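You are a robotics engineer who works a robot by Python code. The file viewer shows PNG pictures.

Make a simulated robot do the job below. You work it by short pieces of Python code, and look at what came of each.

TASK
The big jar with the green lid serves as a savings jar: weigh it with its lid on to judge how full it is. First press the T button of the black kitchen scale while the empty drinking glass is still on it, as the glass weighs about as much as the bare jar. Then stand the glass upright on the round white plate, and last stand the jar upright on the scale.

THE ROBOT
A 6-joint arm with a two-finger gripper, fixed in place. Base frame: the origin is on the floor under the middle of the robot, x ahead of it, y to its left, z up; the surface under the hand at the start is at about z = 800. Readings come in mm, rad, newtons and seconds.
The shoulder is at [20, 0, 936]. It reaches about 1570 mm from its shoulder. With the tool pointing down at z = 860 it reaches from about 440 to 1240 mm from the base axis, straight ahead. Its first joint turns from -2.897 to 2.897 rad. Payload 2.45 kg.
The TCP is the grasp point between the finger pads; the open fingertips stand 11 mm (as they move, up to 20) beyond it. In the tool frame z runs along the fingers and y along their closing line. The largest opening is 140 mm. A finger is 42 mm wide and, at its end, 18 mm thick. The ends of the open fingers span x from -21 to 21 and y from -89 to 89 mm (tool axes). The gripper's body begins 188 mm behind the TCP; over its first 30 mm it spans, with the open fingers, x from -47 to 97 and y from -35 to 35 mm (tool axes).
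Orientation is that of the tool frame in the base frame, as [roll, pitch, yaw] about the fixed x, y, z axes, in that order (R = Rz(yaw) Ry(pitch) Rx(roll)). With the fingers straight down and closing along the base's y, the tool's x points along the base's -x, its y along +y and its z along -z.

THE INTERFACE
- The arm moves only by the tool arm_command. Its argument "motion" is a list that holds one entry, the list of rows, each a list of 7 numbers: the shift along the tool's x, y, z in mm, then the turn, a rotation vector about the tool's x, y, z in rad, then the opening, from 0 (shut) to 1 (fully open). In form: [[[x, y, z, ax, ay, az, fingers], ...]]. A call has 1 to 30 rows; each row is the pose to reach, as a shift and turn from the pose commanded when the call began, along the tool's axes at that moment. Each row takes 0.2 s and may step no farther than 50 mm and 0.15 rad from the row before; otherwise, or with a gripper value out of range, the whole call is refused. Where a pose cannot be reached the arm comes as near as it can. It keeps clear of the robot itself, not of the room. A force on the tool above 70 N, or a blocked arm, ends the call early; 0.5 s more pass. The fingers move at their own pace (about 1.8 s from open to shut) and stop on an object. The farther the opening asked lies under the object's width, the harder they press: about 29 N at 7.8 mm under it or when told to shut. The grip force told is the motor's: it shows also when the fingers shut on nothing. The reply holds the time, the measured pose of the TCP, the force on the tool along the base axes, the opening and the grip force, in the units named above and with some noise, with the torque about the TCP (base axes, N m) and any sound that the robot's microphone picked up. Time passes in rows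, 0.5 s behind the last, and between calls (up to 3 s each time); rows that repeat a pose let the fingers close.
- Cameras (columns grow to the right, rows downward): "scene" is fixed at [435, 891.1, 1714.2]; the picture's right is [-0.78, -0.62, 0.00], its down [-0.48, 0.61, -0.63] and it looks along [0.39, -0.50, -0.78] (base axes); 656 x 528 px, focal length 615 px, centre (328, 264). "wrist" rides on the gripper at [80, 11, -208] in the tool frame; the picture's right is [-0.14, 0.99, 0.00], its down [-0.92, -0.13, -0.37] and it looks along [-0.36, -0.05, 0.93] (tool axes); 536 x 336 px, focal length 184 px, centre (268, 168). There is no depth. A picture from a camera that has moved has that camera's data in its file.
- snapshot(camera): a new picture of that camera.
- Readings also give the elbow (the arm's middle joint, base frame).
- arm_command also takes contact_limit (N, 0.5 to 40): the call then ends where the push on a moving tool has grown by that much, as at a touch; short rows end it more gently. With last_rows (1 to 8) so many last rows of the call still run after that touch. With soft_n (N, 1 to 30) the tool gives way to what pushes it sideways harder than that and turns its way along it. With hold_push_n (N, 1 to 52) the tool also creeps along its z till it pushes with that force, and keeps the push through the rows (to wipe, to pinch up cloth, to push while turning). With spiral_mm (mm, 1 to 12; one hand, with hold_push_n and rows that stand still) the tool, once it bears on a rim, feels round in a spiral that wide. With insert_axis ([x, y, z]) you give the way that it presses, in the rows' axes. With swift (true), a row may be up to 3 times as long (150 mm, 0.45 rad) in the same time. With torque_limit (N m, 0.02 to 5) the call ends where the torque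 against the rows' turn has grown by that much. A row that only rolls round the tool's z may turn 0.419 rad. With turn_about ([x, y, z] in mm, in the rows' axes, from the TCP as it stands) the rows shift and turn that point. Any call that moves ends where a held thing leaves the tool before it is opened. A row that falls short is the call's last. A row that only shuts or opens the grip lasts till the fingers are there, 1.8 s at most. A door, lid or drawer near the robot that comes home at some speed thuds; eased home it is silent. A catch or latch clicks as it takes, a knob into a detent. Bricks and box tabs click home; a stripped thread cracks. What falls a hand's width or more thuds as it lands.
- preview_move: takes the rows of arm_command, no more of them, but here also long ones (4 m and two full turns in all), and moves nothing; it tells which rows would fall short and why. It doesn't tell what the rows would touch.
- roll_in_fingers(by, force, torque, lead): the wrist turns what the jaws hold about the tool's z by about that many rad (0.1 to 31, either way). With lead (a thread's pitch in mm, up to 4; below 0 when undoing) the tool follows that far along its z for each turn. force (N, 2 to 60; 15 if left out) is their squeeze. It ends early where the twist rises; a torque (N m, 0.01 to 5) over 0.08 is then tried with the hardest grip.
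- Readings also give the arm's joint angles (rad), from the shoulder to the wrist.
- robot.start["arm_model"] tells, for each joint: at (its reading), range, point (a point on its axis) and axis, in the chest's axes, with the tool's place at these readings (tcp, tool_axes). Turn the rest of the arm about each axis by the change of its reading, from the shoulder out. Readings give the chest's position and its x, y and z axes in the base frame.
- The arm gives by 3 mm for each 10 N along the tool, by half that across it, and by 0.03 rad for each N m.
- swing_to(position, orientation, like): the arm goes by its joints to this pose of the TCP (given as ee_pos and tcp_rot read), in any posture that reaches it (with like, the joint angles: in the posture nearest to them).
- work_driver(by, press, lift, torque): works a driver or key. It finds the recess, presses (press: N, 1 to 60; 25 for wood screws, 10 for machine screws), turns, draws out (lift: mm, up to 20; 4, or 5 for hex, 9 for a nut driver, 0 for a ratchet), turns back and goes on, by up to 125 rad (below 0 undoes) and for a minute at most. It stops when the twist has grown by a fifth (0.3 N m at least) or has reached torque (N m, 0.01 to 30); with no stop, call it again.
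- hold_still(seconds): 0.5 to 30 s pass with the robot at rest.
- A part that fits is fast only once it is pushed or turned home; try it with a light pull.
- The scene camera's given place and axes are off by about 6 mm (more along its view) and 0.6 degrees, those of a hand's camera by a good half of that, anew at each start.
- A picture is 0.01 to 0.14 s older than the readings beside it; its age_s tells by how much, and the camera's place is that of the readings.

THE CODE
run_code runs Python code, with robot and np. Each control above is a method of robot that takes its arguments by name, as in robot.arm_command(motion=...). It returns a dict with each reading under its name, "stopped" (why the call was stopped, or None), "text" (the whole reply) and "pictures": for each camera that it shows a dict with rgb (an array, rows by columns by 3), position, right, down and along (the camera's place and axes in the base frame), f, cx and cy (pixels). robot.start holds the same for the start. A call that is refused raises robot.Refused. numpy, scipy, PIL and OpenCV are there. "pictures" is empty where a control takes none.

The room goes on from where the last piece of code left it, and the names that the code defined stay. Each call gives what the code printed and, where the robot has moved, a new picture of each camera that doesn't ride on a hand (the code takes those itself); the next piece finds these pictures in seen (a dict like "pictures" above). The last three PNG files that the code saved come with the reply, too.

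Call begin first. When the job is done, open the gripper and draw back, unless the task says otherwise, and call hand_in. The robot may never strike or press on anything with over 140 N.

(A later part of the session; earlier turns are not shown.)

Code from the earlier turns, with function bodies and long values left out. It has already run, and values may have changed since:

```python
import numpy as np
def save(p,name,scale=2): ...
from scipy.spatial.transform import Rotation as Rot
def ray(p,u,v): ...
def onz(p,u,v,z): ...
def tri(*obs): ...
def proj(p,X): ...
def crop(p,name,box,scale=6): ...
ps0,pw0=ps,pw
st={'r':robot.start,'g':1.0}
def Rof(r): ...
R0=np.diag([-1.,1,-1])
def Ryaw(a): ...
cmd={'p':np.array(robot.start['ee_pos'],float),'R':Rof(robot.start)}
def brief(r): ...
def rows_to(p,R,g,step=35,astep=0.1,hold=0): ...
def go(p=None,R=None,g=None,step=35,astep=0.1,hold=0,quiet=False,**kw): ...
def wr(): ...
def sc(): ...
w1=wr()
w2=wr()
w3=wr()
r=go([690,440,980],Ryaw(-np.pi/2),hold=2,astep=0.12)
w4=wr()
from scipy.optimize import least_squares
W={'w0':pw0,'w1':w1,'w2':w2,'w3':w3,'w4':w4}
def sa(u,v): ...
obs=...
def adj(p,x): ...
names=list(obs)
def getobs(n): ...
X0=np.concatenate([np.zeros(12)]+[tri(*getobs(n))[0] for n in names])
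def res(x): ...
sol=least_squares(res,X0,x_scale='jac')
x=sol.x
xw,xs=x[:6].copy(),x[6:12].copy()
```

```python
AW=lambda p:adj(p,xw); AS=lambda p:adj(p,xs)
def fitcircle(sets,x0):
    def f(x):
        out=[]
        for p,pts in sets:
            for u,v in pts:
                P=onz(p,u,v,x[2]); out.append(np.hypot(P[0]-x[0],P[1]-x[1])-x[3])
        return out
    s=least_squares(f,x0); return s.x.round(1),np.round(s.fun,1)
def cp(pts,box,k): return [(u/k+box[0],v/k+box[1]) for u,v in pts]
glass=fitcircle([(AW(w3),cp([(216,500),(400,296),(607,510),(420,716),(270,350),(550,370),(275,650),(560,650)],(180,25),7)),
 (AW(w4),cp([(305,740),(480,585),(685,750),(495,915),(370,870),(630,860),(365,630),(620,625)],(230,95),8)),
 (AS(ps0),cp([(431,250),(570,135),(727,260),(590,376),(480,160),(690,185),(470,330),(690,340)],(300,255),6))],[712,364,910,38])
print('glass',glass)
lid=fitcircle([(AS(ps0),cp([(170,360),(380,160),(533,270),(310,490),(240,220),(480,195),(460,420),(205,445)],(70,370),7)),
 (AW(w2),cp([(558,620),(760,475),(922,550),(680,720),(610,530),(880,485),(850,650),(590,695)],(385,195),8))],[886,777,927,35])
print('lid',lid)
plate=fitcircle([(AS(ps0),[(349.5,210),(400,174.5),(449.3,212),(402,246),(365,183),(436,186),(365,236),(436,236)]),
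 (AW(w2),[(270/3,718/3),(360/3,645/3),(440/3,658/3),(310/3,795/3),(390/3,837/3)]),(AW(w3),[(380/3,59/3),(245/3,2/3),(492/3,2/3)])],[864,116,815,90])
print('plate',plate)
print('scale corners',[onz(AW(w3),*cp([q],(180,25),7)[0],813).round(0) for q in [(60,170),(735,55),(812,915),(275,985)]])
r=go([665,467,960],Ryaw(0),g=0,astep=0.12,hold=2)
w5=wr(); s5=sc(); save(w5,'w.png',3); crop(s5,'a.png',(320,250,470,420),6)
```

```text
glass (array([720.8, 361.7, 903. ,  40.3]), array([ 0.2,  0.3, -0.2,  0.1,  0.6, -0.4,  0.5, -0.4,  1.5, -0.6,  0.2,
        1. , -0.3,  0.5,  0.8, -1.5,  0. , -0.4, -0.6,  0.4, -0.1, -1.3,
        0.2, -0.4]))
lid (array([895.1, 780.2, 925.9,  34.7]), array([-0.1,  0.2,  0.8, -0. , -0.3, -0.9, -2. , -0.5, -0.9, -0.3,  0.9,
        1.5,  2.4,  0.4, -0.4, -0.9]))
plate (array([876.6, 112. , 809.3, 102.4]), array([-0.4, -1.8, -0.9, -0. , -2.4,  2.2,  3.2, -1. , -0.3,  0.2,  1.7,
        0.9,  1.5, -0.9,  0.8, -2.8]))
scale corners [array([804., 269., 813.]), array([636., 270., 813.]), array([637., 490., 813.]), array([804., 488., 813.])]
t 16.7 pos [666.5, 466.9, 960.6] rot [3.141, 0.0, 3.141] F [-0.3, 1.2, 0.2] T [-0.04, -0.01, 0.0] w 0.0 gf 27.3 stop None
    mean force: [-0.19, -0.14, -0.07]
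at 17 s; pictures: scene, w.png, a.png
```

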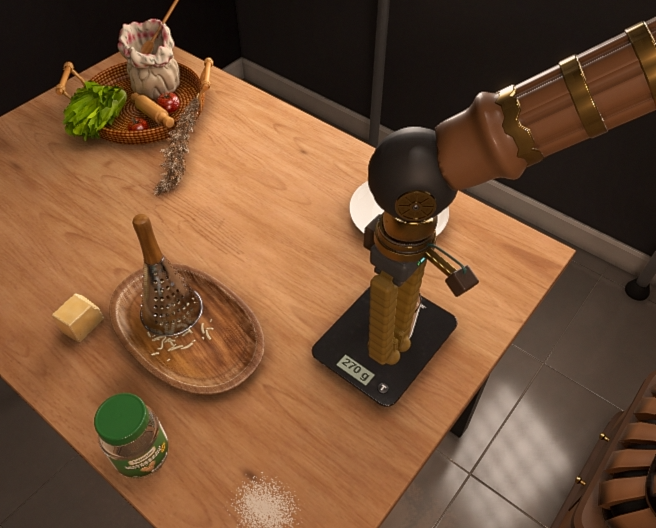

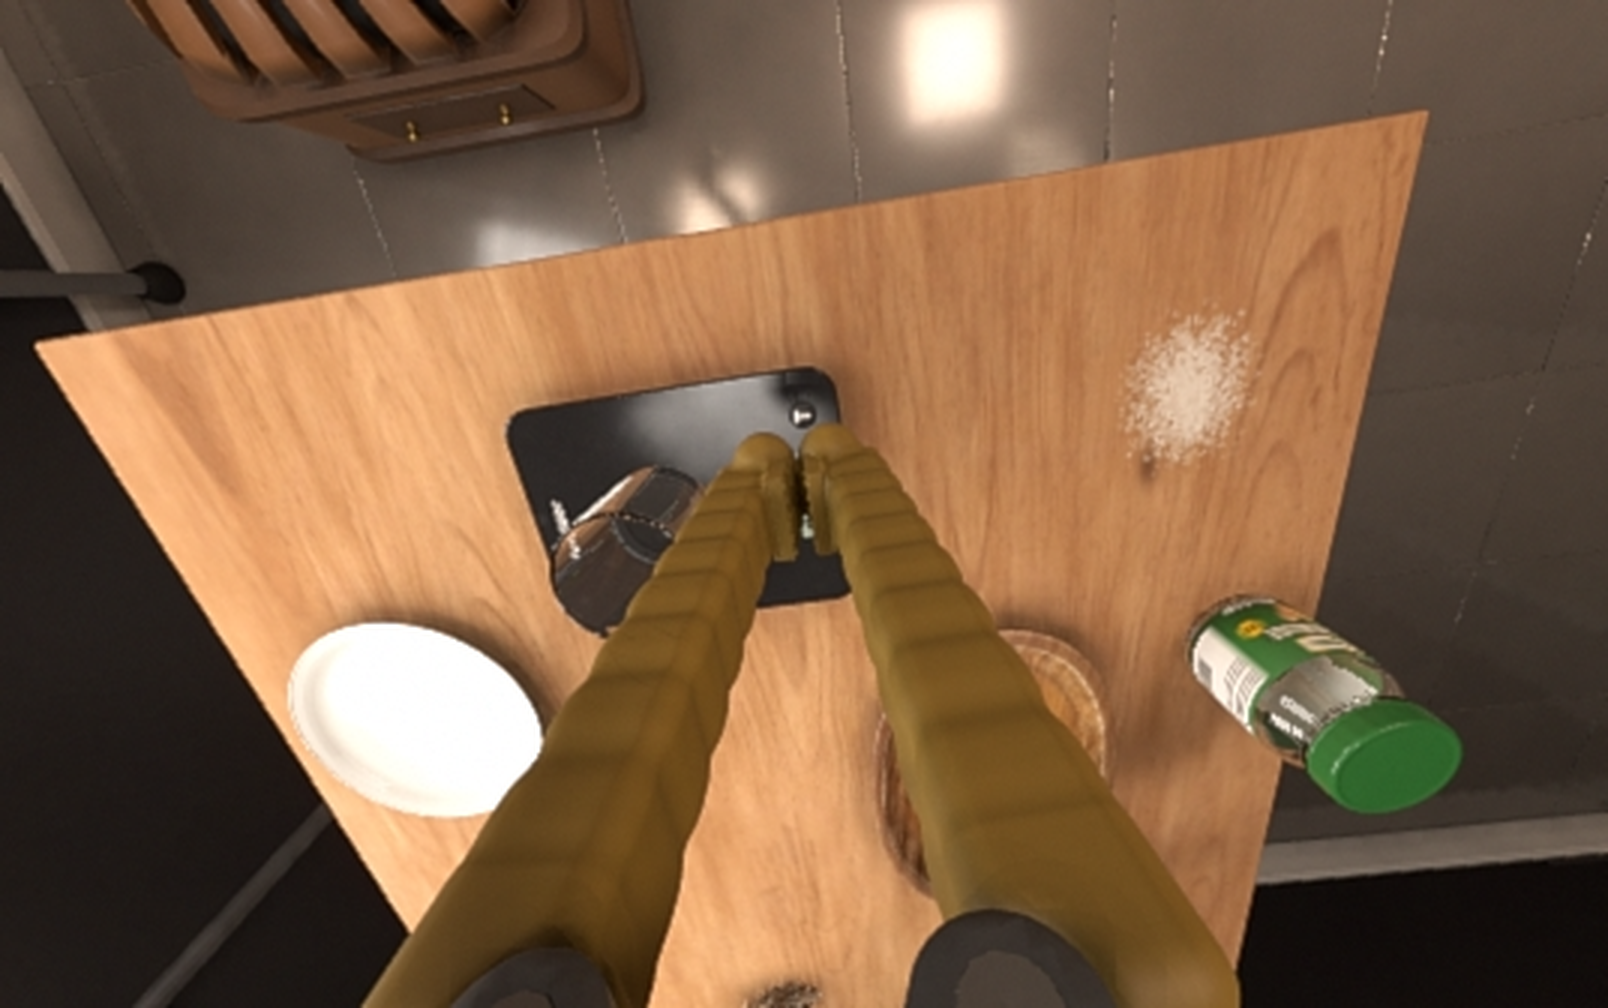

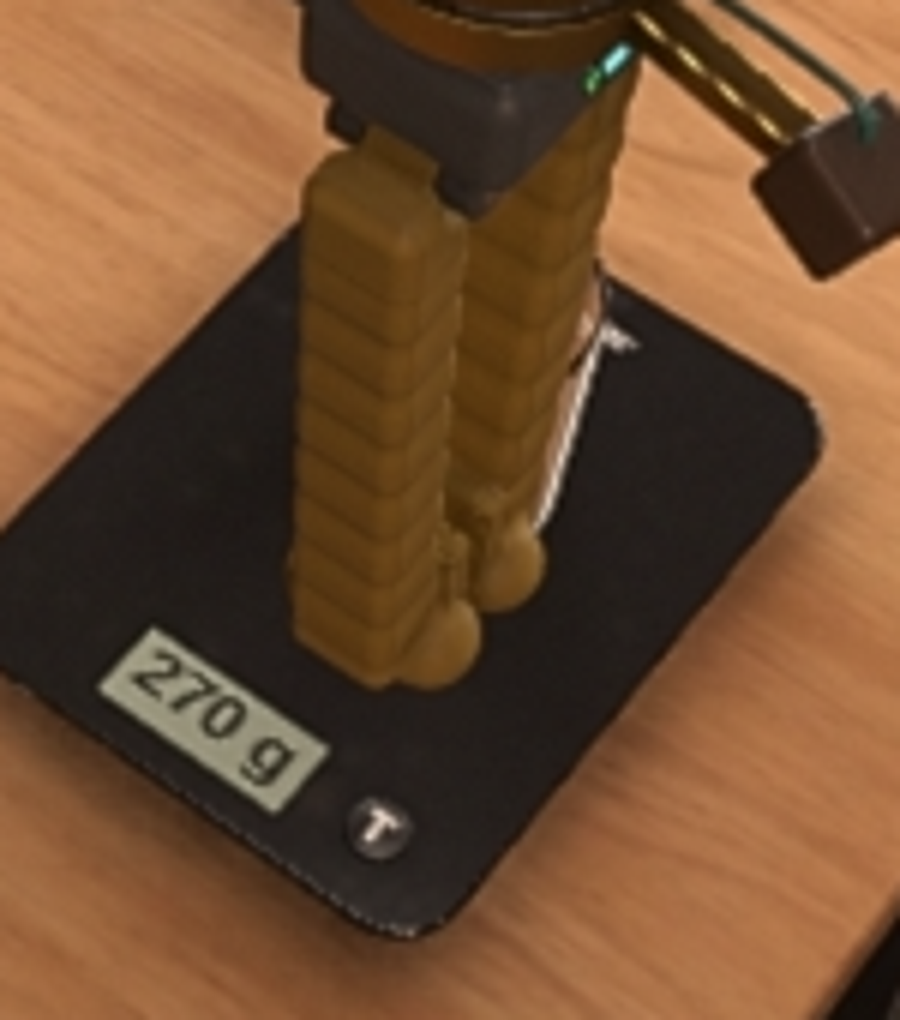

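```python
r5=st['r']; P5=np.array(r5['ee_pos']); R5=Rof(r5)
for a,b in [((763,458),(505,567)),((828,449),(432,642))]:
    X,e=tri((AW(w5),a[0]/3,a[1]/3),(AS(s5),*cp([b],(320,250),6)[0])); print(X,e,R5.T@(X-P5))
print('T',onz(AW(w5),802/3,415/3,815))
crop(w5,'c.png',(235,120,300,195),12)
r=go([665,467,870],hold=2)
w6=wr(); s6=sc(); crop(w6,'b.png',(215,110,325,210),9); crop(s6,'a.png',(330,320,430,420),9)
```

```text
[649.3 454.5 948.2] [1.1, 1.1] [ 17.19264808 -12.41753819  12.39264288]
[651.  481.4 945.7] [0.3, 0.3] [15.50859075 14.48197824 14.90858541]
T [664.1737498  467.71956481 815.        ]
t 17.8 pos [666.7, 467.0, 869.1] rot [3.141, 0.0, 3.139] F [-0.5, -0.1, 0.6] T [0.03, -0.02, -0.01] w 0.0 gf 26.8 stop None
    mean force: [-0.23, 0.13, -0.88]
at 18 s; pictures: scene, c.png, b.png, a.png
```

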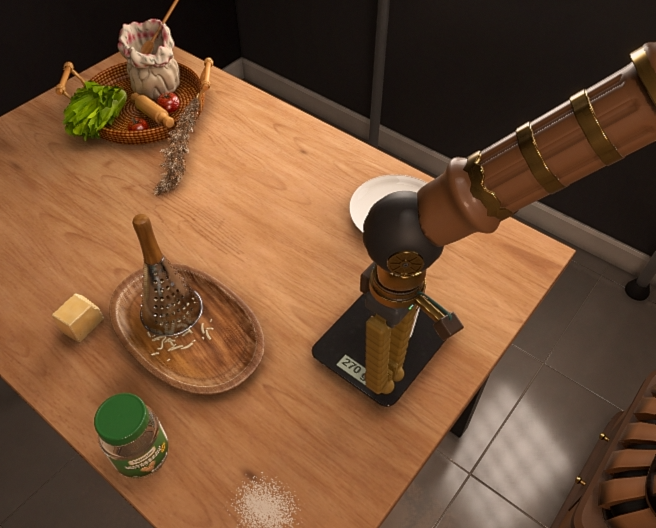

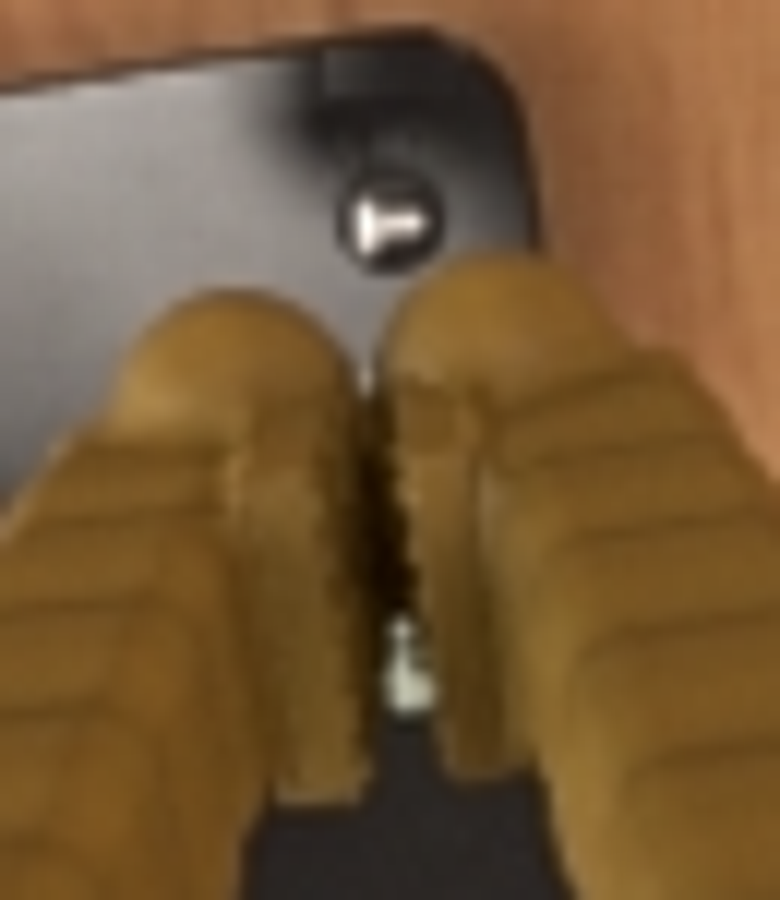

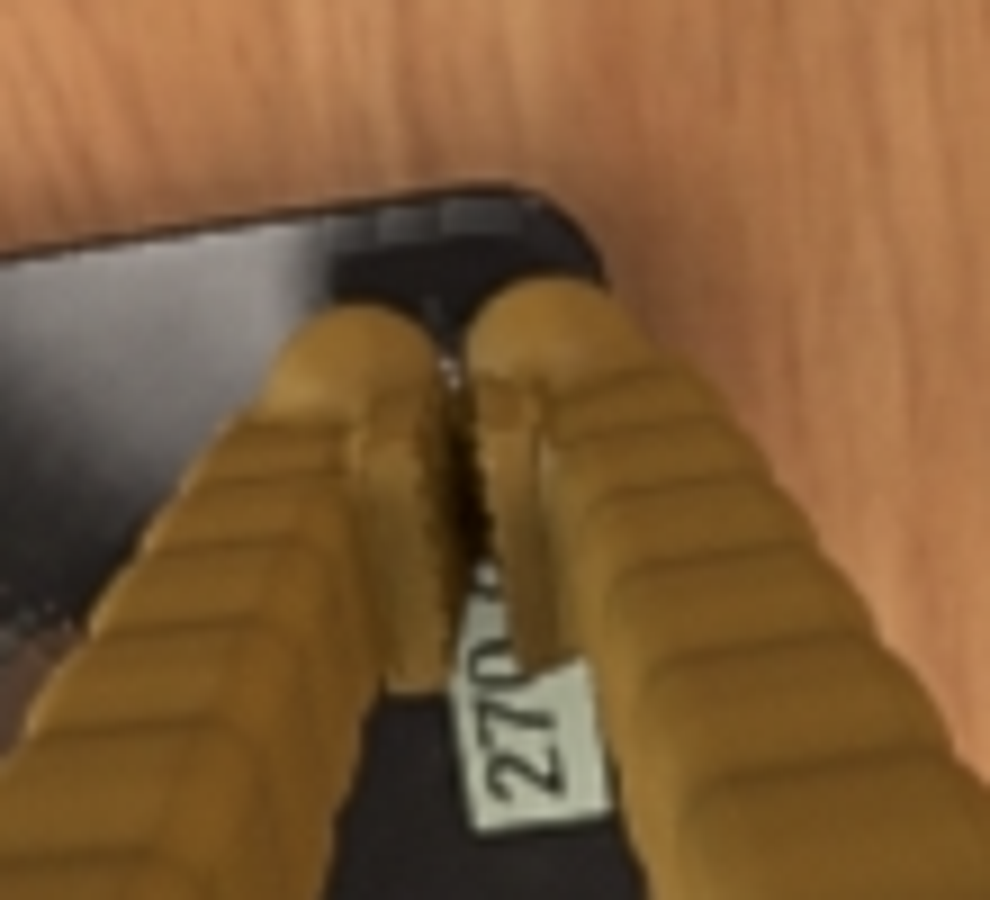

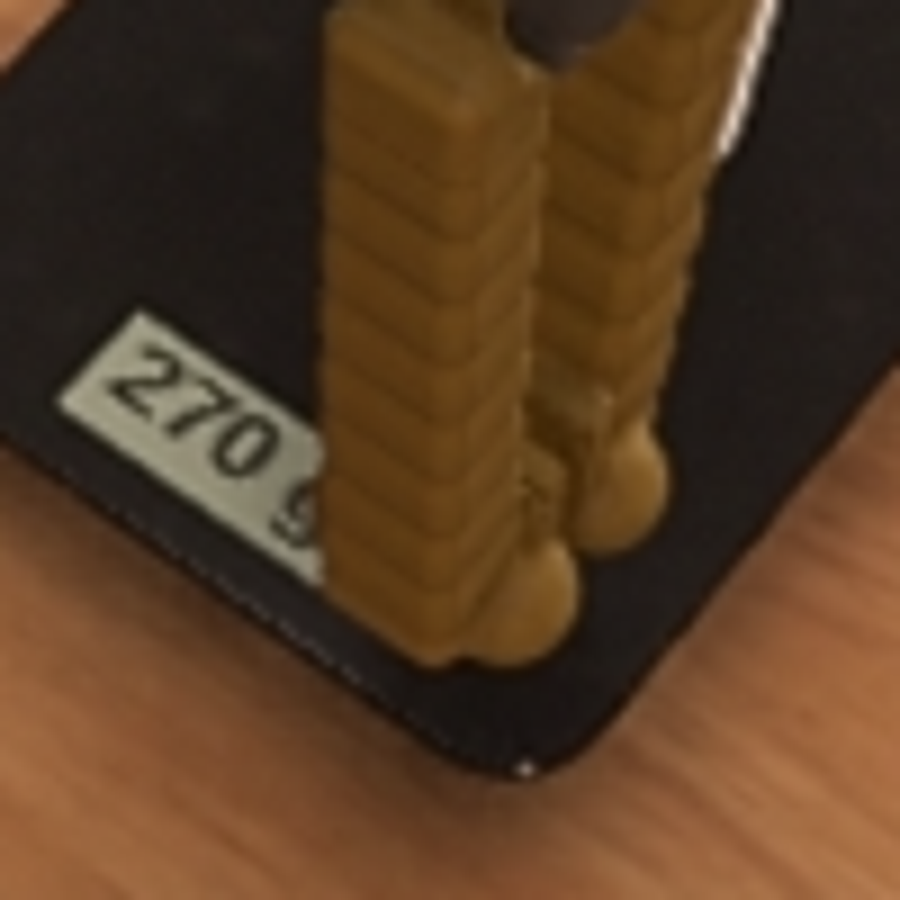

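```python
d=np.array([-1,1,0])/np.sqrt(2); Rp=Rot.from_rotvec(np.cross([0,0,1],d)*np.radians(15)).as_matrix()@R0
ct=np.array([18.5,15.5,22]); B=np.array([664.5,467.4,815])
Pp=B-Rp@ct; print(Pp)
r=go(Pp+[0,0,22],Rp,hold=3,step=15,astep=0.06)
w7=wr(); s7=sc(); crop(w7,'b.png',(215,110,325,210),9); crop(s7,'a.png',(330,330,430,430),9)
print(np.array(r['ee_pos'])+Rof(r)@ct)
```

```text
[678.39445961 456.50554039 842.47280004]
t 19.5 pos [678.6, 456.3, 864.2] rot [-2.954, 0.186, -3.126] F [-0.6, -0.3, 0.1] T [-0.04, -0.02, 0.0] w 0.0 gf 27.0 stop None
    mean force: [0.44, -0.16, 0.36]
[664.77892443 467.21102129 836.6967732 ]
at 20 s; pictures: scene, b.png, a.png
```

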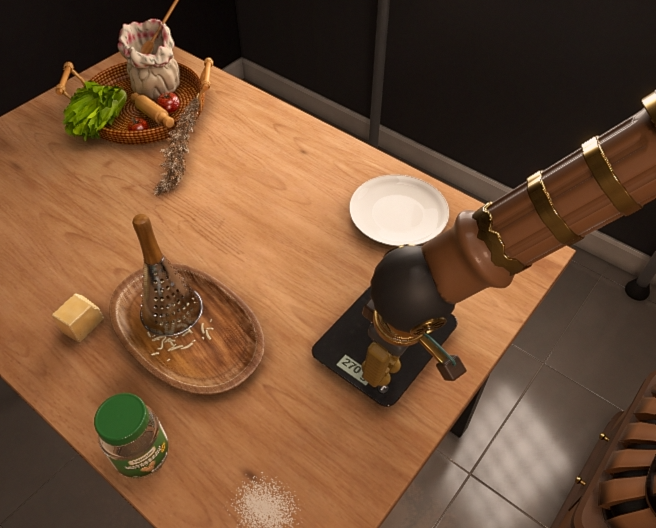

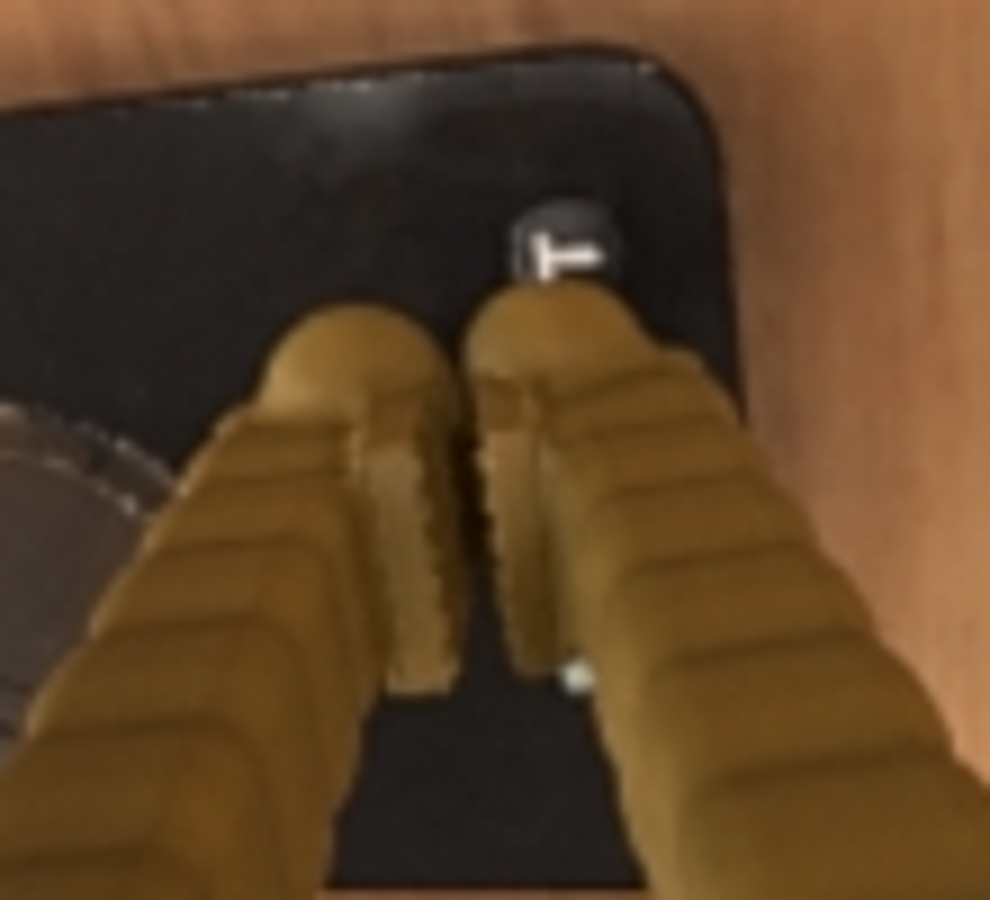

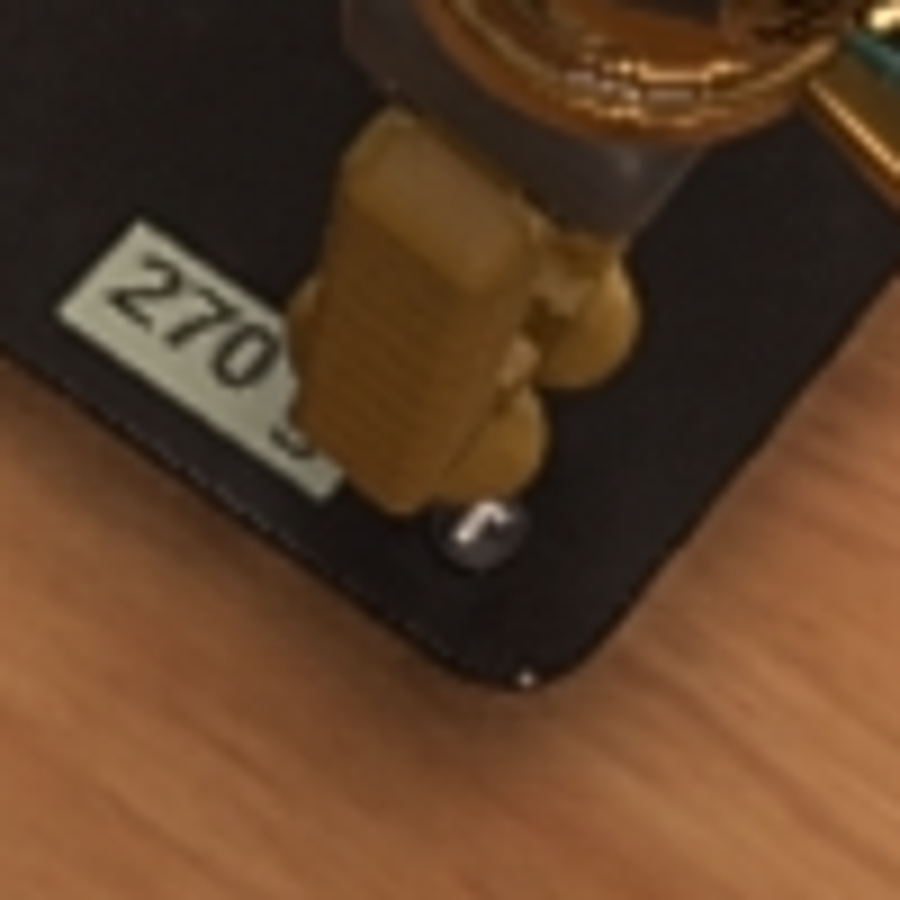

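```python
def press(depth,lim,n=22,back=(6,14,22)):
    dn=cmd['R'].T@np.array([0,0,-1.])
    rows=[[*(dn*depth*i/n),0,0,0,0] for i in range(1,n+1)]+[[*(dn*(depth-b)),0,0,0,0] for b in back]
    rows=[[float(x) for x in r] for r in rows]
    r=robot.arm_command(motion=[rows],contact_limit=lim,last_rows=len(back))
    st['r']=r; cmd['p']=np.array(r['ee_pos'],float); print(r['text']); return r
r=press(29,5)
w8=wr(); s8=sc(); crop(w8,'b.png',(215,110,325,210),9); crop(s8,'a.png',(330,330,430,430),9)
```

```text
time: 25.0
ee_pos: [678.7, 456.1, 863.6]
tcp_rot: [-2.956, 0.186, -3.126]
force: [0.2, -0.2, -0.3]
torque: [0.02, -0.02, 0.05]
width: 0.0
grip_force: 27.0
joint angles: [-0.71, 0.487, 0.0, 1.88, -0.374, 0.789, 0.977]
elbow: [301.8, 241.2, 1533.6]
joints allow a turn about the tool's z of: [1.92, -3.84]
a touch in row 20; it went on from row 23
chest position: [0.3, -1.2, 934.8]
chest axes: [[1.0, -0.0004, -0.0001], [0.0004, 1.0, -0.0001], [0.0001, 0.0001, 1.0]]
heard: click
at 25 s; pictures: scene, b.png, a.png
```

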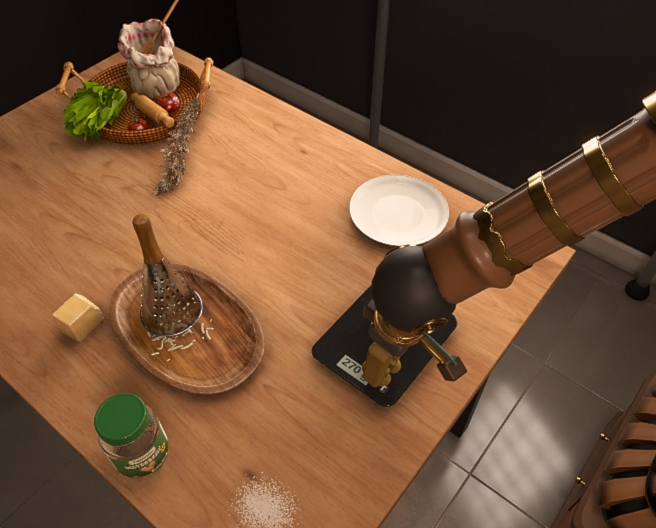

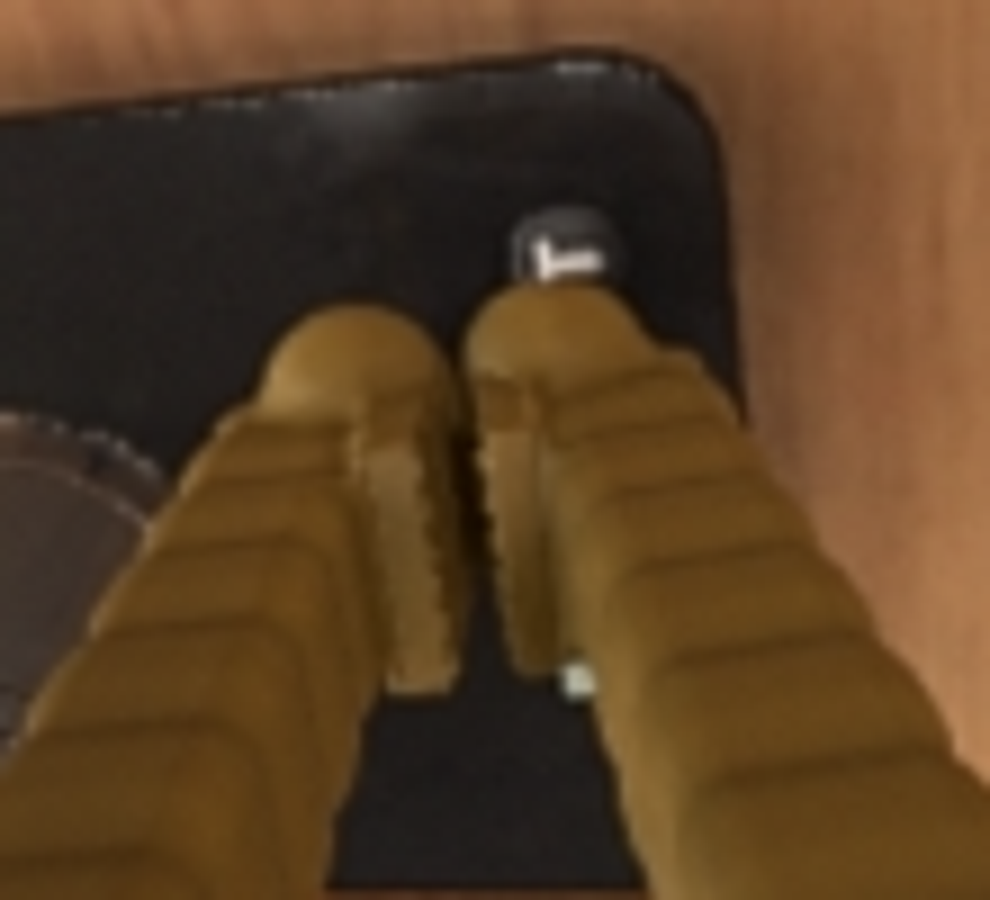

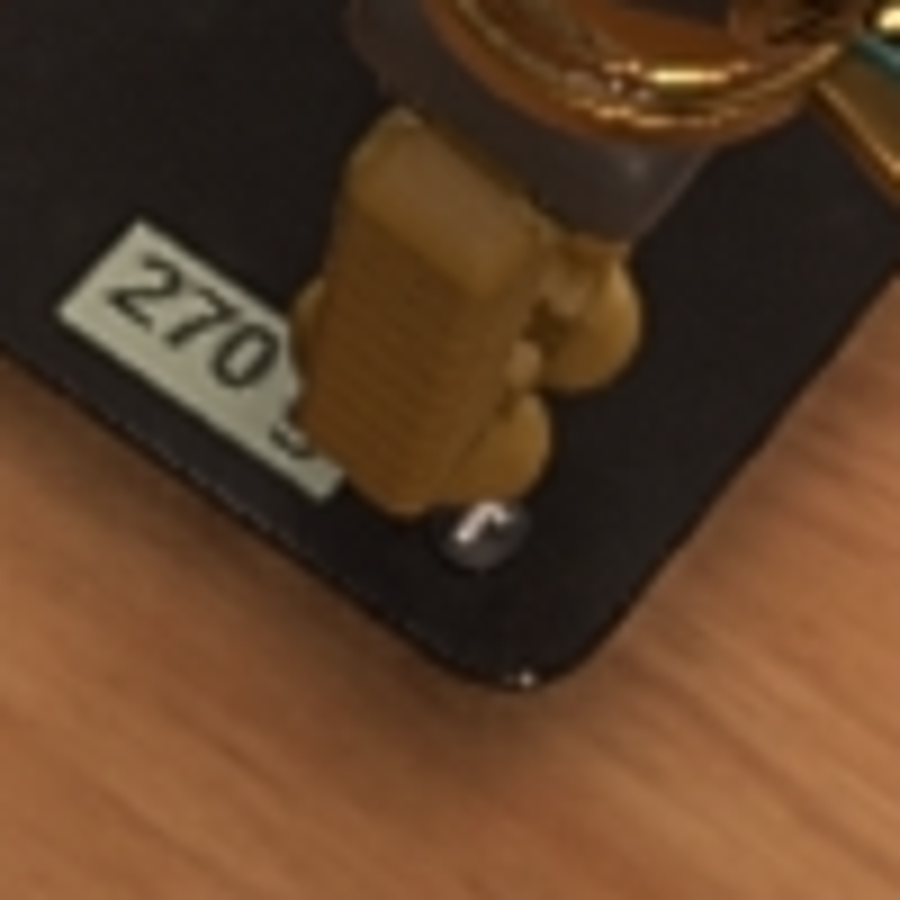

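```python
r=go(cmd['p']+[0,0,50],hold=2)
r=robot.hold_still(seconds=2); brief(r)
s9=sc(); crop(s9,'a.png',(310,310,430,430),8)
```

```text
t 25.8 pos [679.2, 457.2, 913.4] rot [-2.954, 0.186, -3.126] F [-0.2, -0.7, -0.6] T [0.0, -0.02, 0.04] w 0.0 gf 27.3 stop None
    mean force: [-0.39, 0.24, 0.51]
t 27.8 pos [679.3, 457.3, 913.3] rot [-2.954, 0.186, -3.126] F [-0.2, 0.7, 0.5] T [0.01, 0.0, 0.06] w 0.0 gf 26.9 stop None
    mean force: [-0.18, 0.06, -0.25]
at 28 s; pictures: scene, a.png
```

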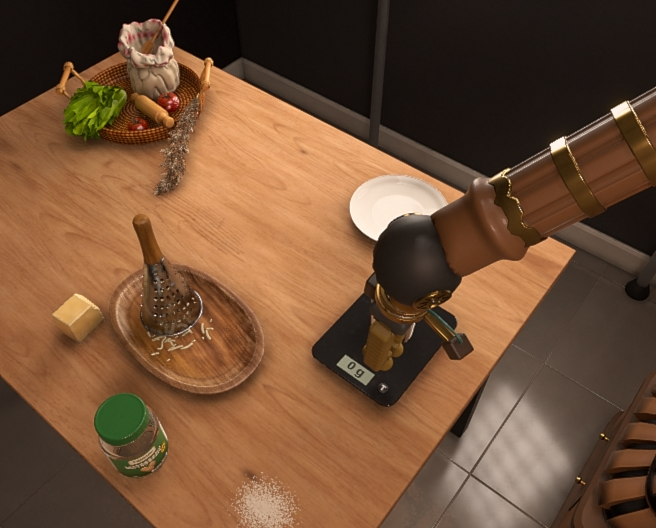

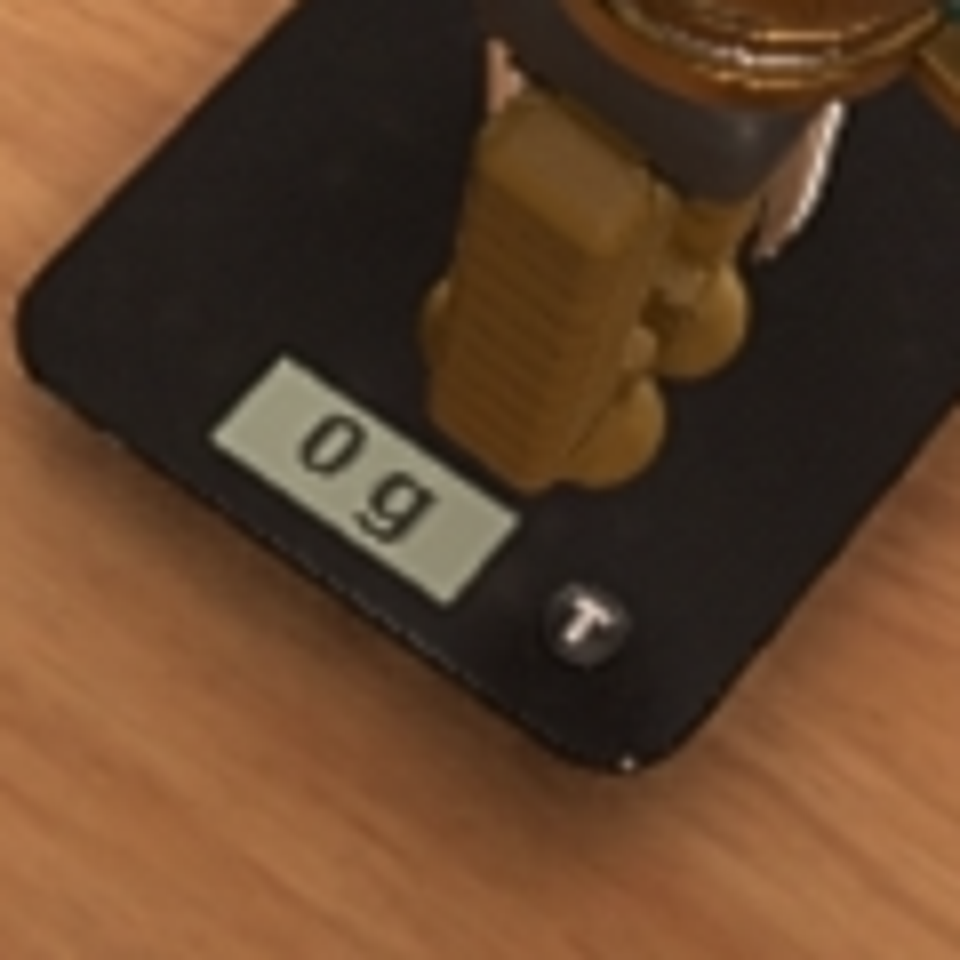

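```python
r=go([675,457,985],R0,step=25,astep=0.08)
r=go([900,115,985],R0,g=1,hold=2,step=30)
w10=wr(); s10=sc(); save(w10,'w1.png',3)
r=go([721,362,960],R0,g=1,hold=2,step=30)
w11=wr(); s11=sc(); save(w11,'w2.png',3)
crop(ps0,'a.png',(340,165,460,255),8)
```

```text
t 29.1 pos [675.7, 457.6, 983.2] rot [3.14, 0.001, 3.139] F [-0.1, 0.2, 0.1] T [-0.01, 0.01, -0.01] w 0.0 gf 26.8 stop None
t 32.6 pos [898.7, 114.1, 982.5] rot [-3.141, -0.001, 3.139] F [0.3, -0.3, -0.5] T [0.0, -0.01, 0.03] w 140.0 gf 0.0 stop None
    mean force: [0.39, -0.89, -0.04]
t 35.4 pos [721.1, 362.9, 959.1] rot [-3.14, 0.0, 3.14] F [0.4, 0.4, -0.9] T [0.0, 0.01, 0.02] w 140.0 gf 0.1 stop None
    mean force: [-0.16, 0.43, 0.04]
at 35 s; pictures: scene, w1.png, w2.png, a.png
```

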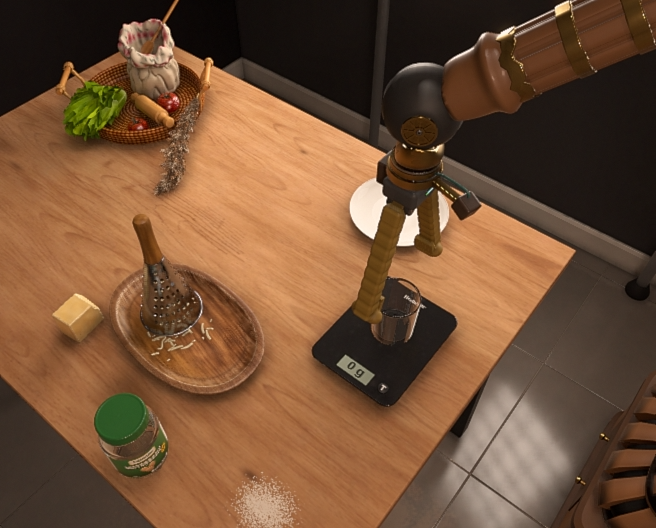

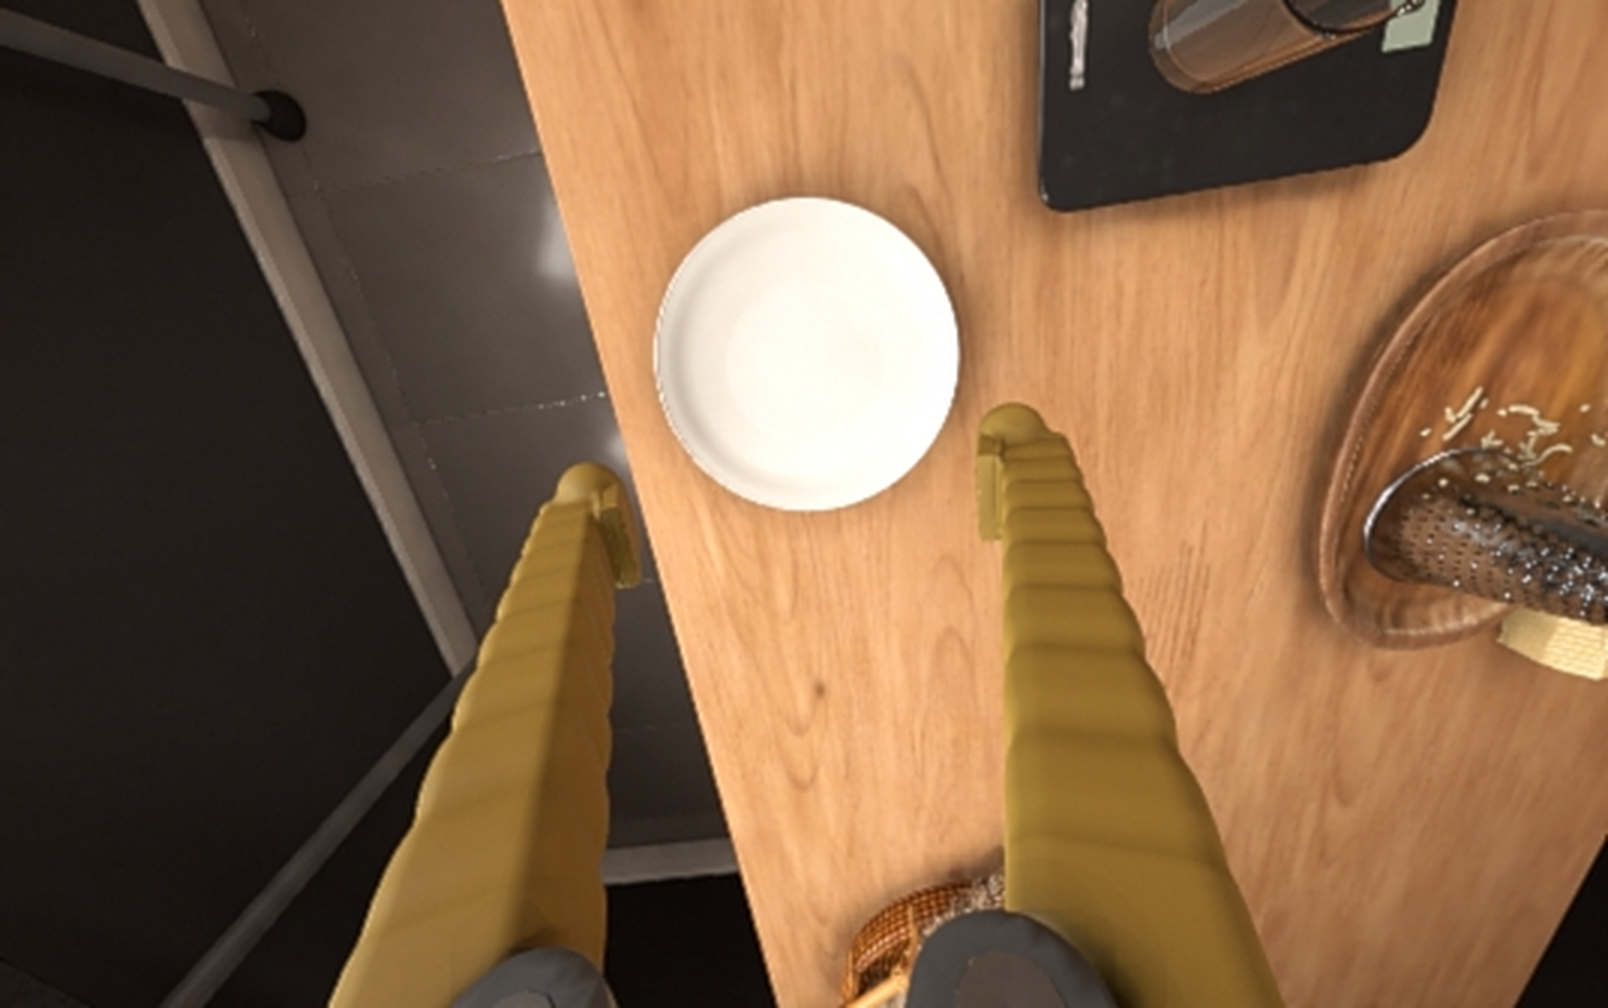

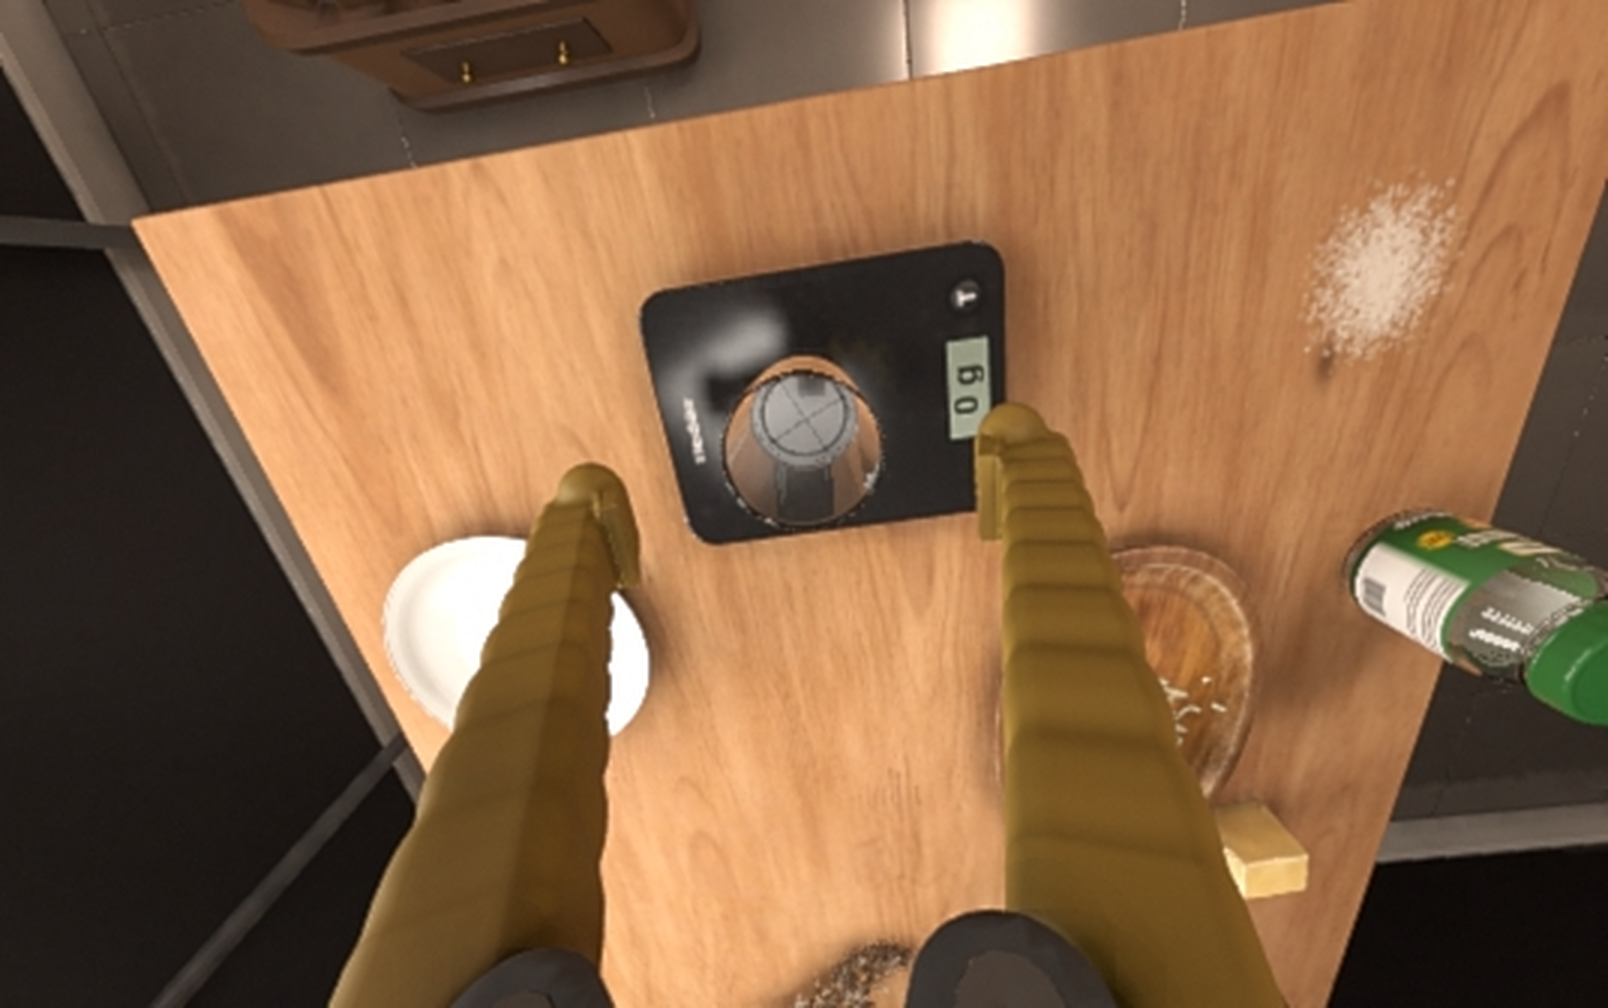

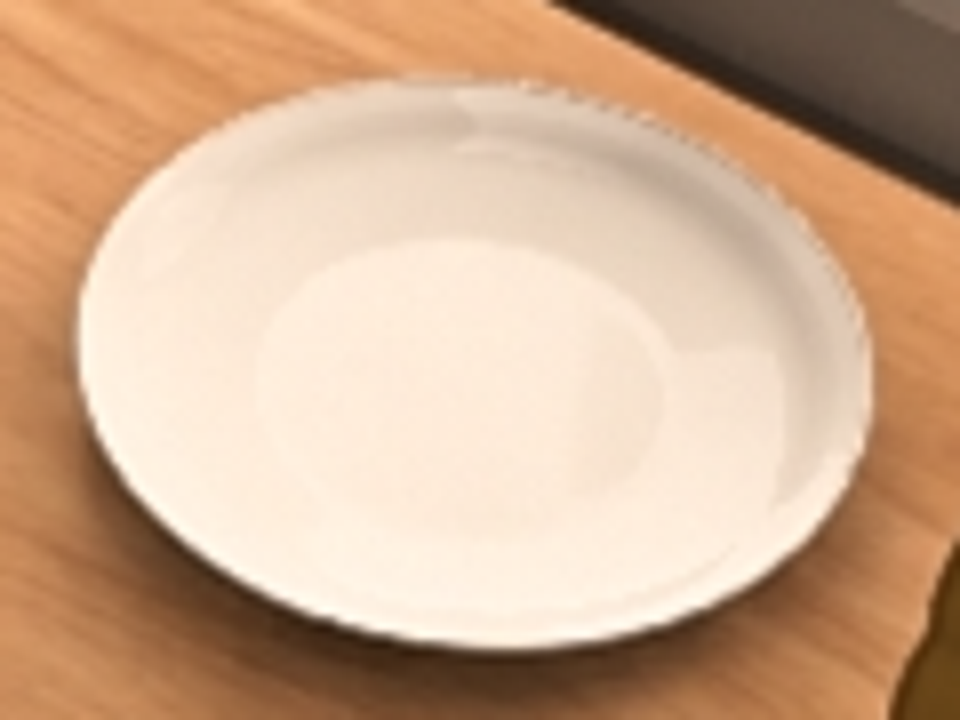

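```python
import cv2
def white_edge(p,seed,n=40):
    im=p['rgb'].astype(int); m=((im[...,2]>0.8*im[...,0])&(im[...,0]>150)).astype(np.uint8)
    k,lab=cv2.connectedComponents(m); m=(lab==lab[seed[1],seed[0]]).astype(np.uint8)
    c=max(cv2.findContours(m,cv2.RETR_EXTERNAL,cv2.CHAIN_APPROX_NONE)[0],key=len)[:,0]+0.5
    return c[::max(1,len(c)//n)]
plate=fitcircle([(AW(w10),white_edge(w10,(269,118))),(AW(w5),white_edge(w5,(138,240))),(AS(ps0),cp([(78,340),(450,75),(873,385),(510,650),(180,150),(760,180),(200,560),(770,570)],(340,165),8))],[876,112,815,100])
print(plate[0],np.abs(plate[1]).max())
print(fitcircle([(AW(w11),cp([(724,450),(805,370),(884,450),(805,529),(748,392),(862,392),(748,507),(861,505)],(0,0),3)),(AW(w3),cp([(216,500),(400,296),(607,510),(420,716),(270,350),(550,370),(275,650),(560,650)],(180,25),7)),
 (AW(w4),cp([(305,740),(480,585),(685,750),(495,915),(370,870),(630,860),(365,630),(620,625)],(230,95),8))],[712,364,910,38]))
print('glass floor centre',tri((AW(w11),806/3,417/3),(AW(w3),738/3,292/3)))
r=go([720.5,361.5,875],R0,step=12,hold=2,contact_limit=6)
w12=wr(); s12=sc(); save(w12,'w1.png',3); crop(s12,'a.png',(320,250,470,420),6)
```

```text
[871.1 121.  816.5  98.5] 8.2
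(array([720.4, 362.6, 905.4,  40. ]), array([-2.1,  0.5,  0.1, -0.1, -0.7,  1.5, -1.1,  0. ,  0.5,  1.2, -0.5,
       -0.8,  1.4,  0. ,  0.1, -1.2,  1.2, -0.3,  0.5,  0.5, -0.8,  0.4,
        0.9, -1.1]))
glass floor centre (array([719.5, 362.6, 825.8]), [2.2, 2.2])
t 39.3 pos [720.9, 361.8, 874.1] rot [3.141, -0.002, 3.14] F [-0.4, -0.1, 0.1] T [0.02, 0.01, 0.0] w 140.0 gf 0.1 stop None
    mean force: [0.02, 0.01, -0.2]
at 39 s; pictures: scene, w1.png, a.png
```

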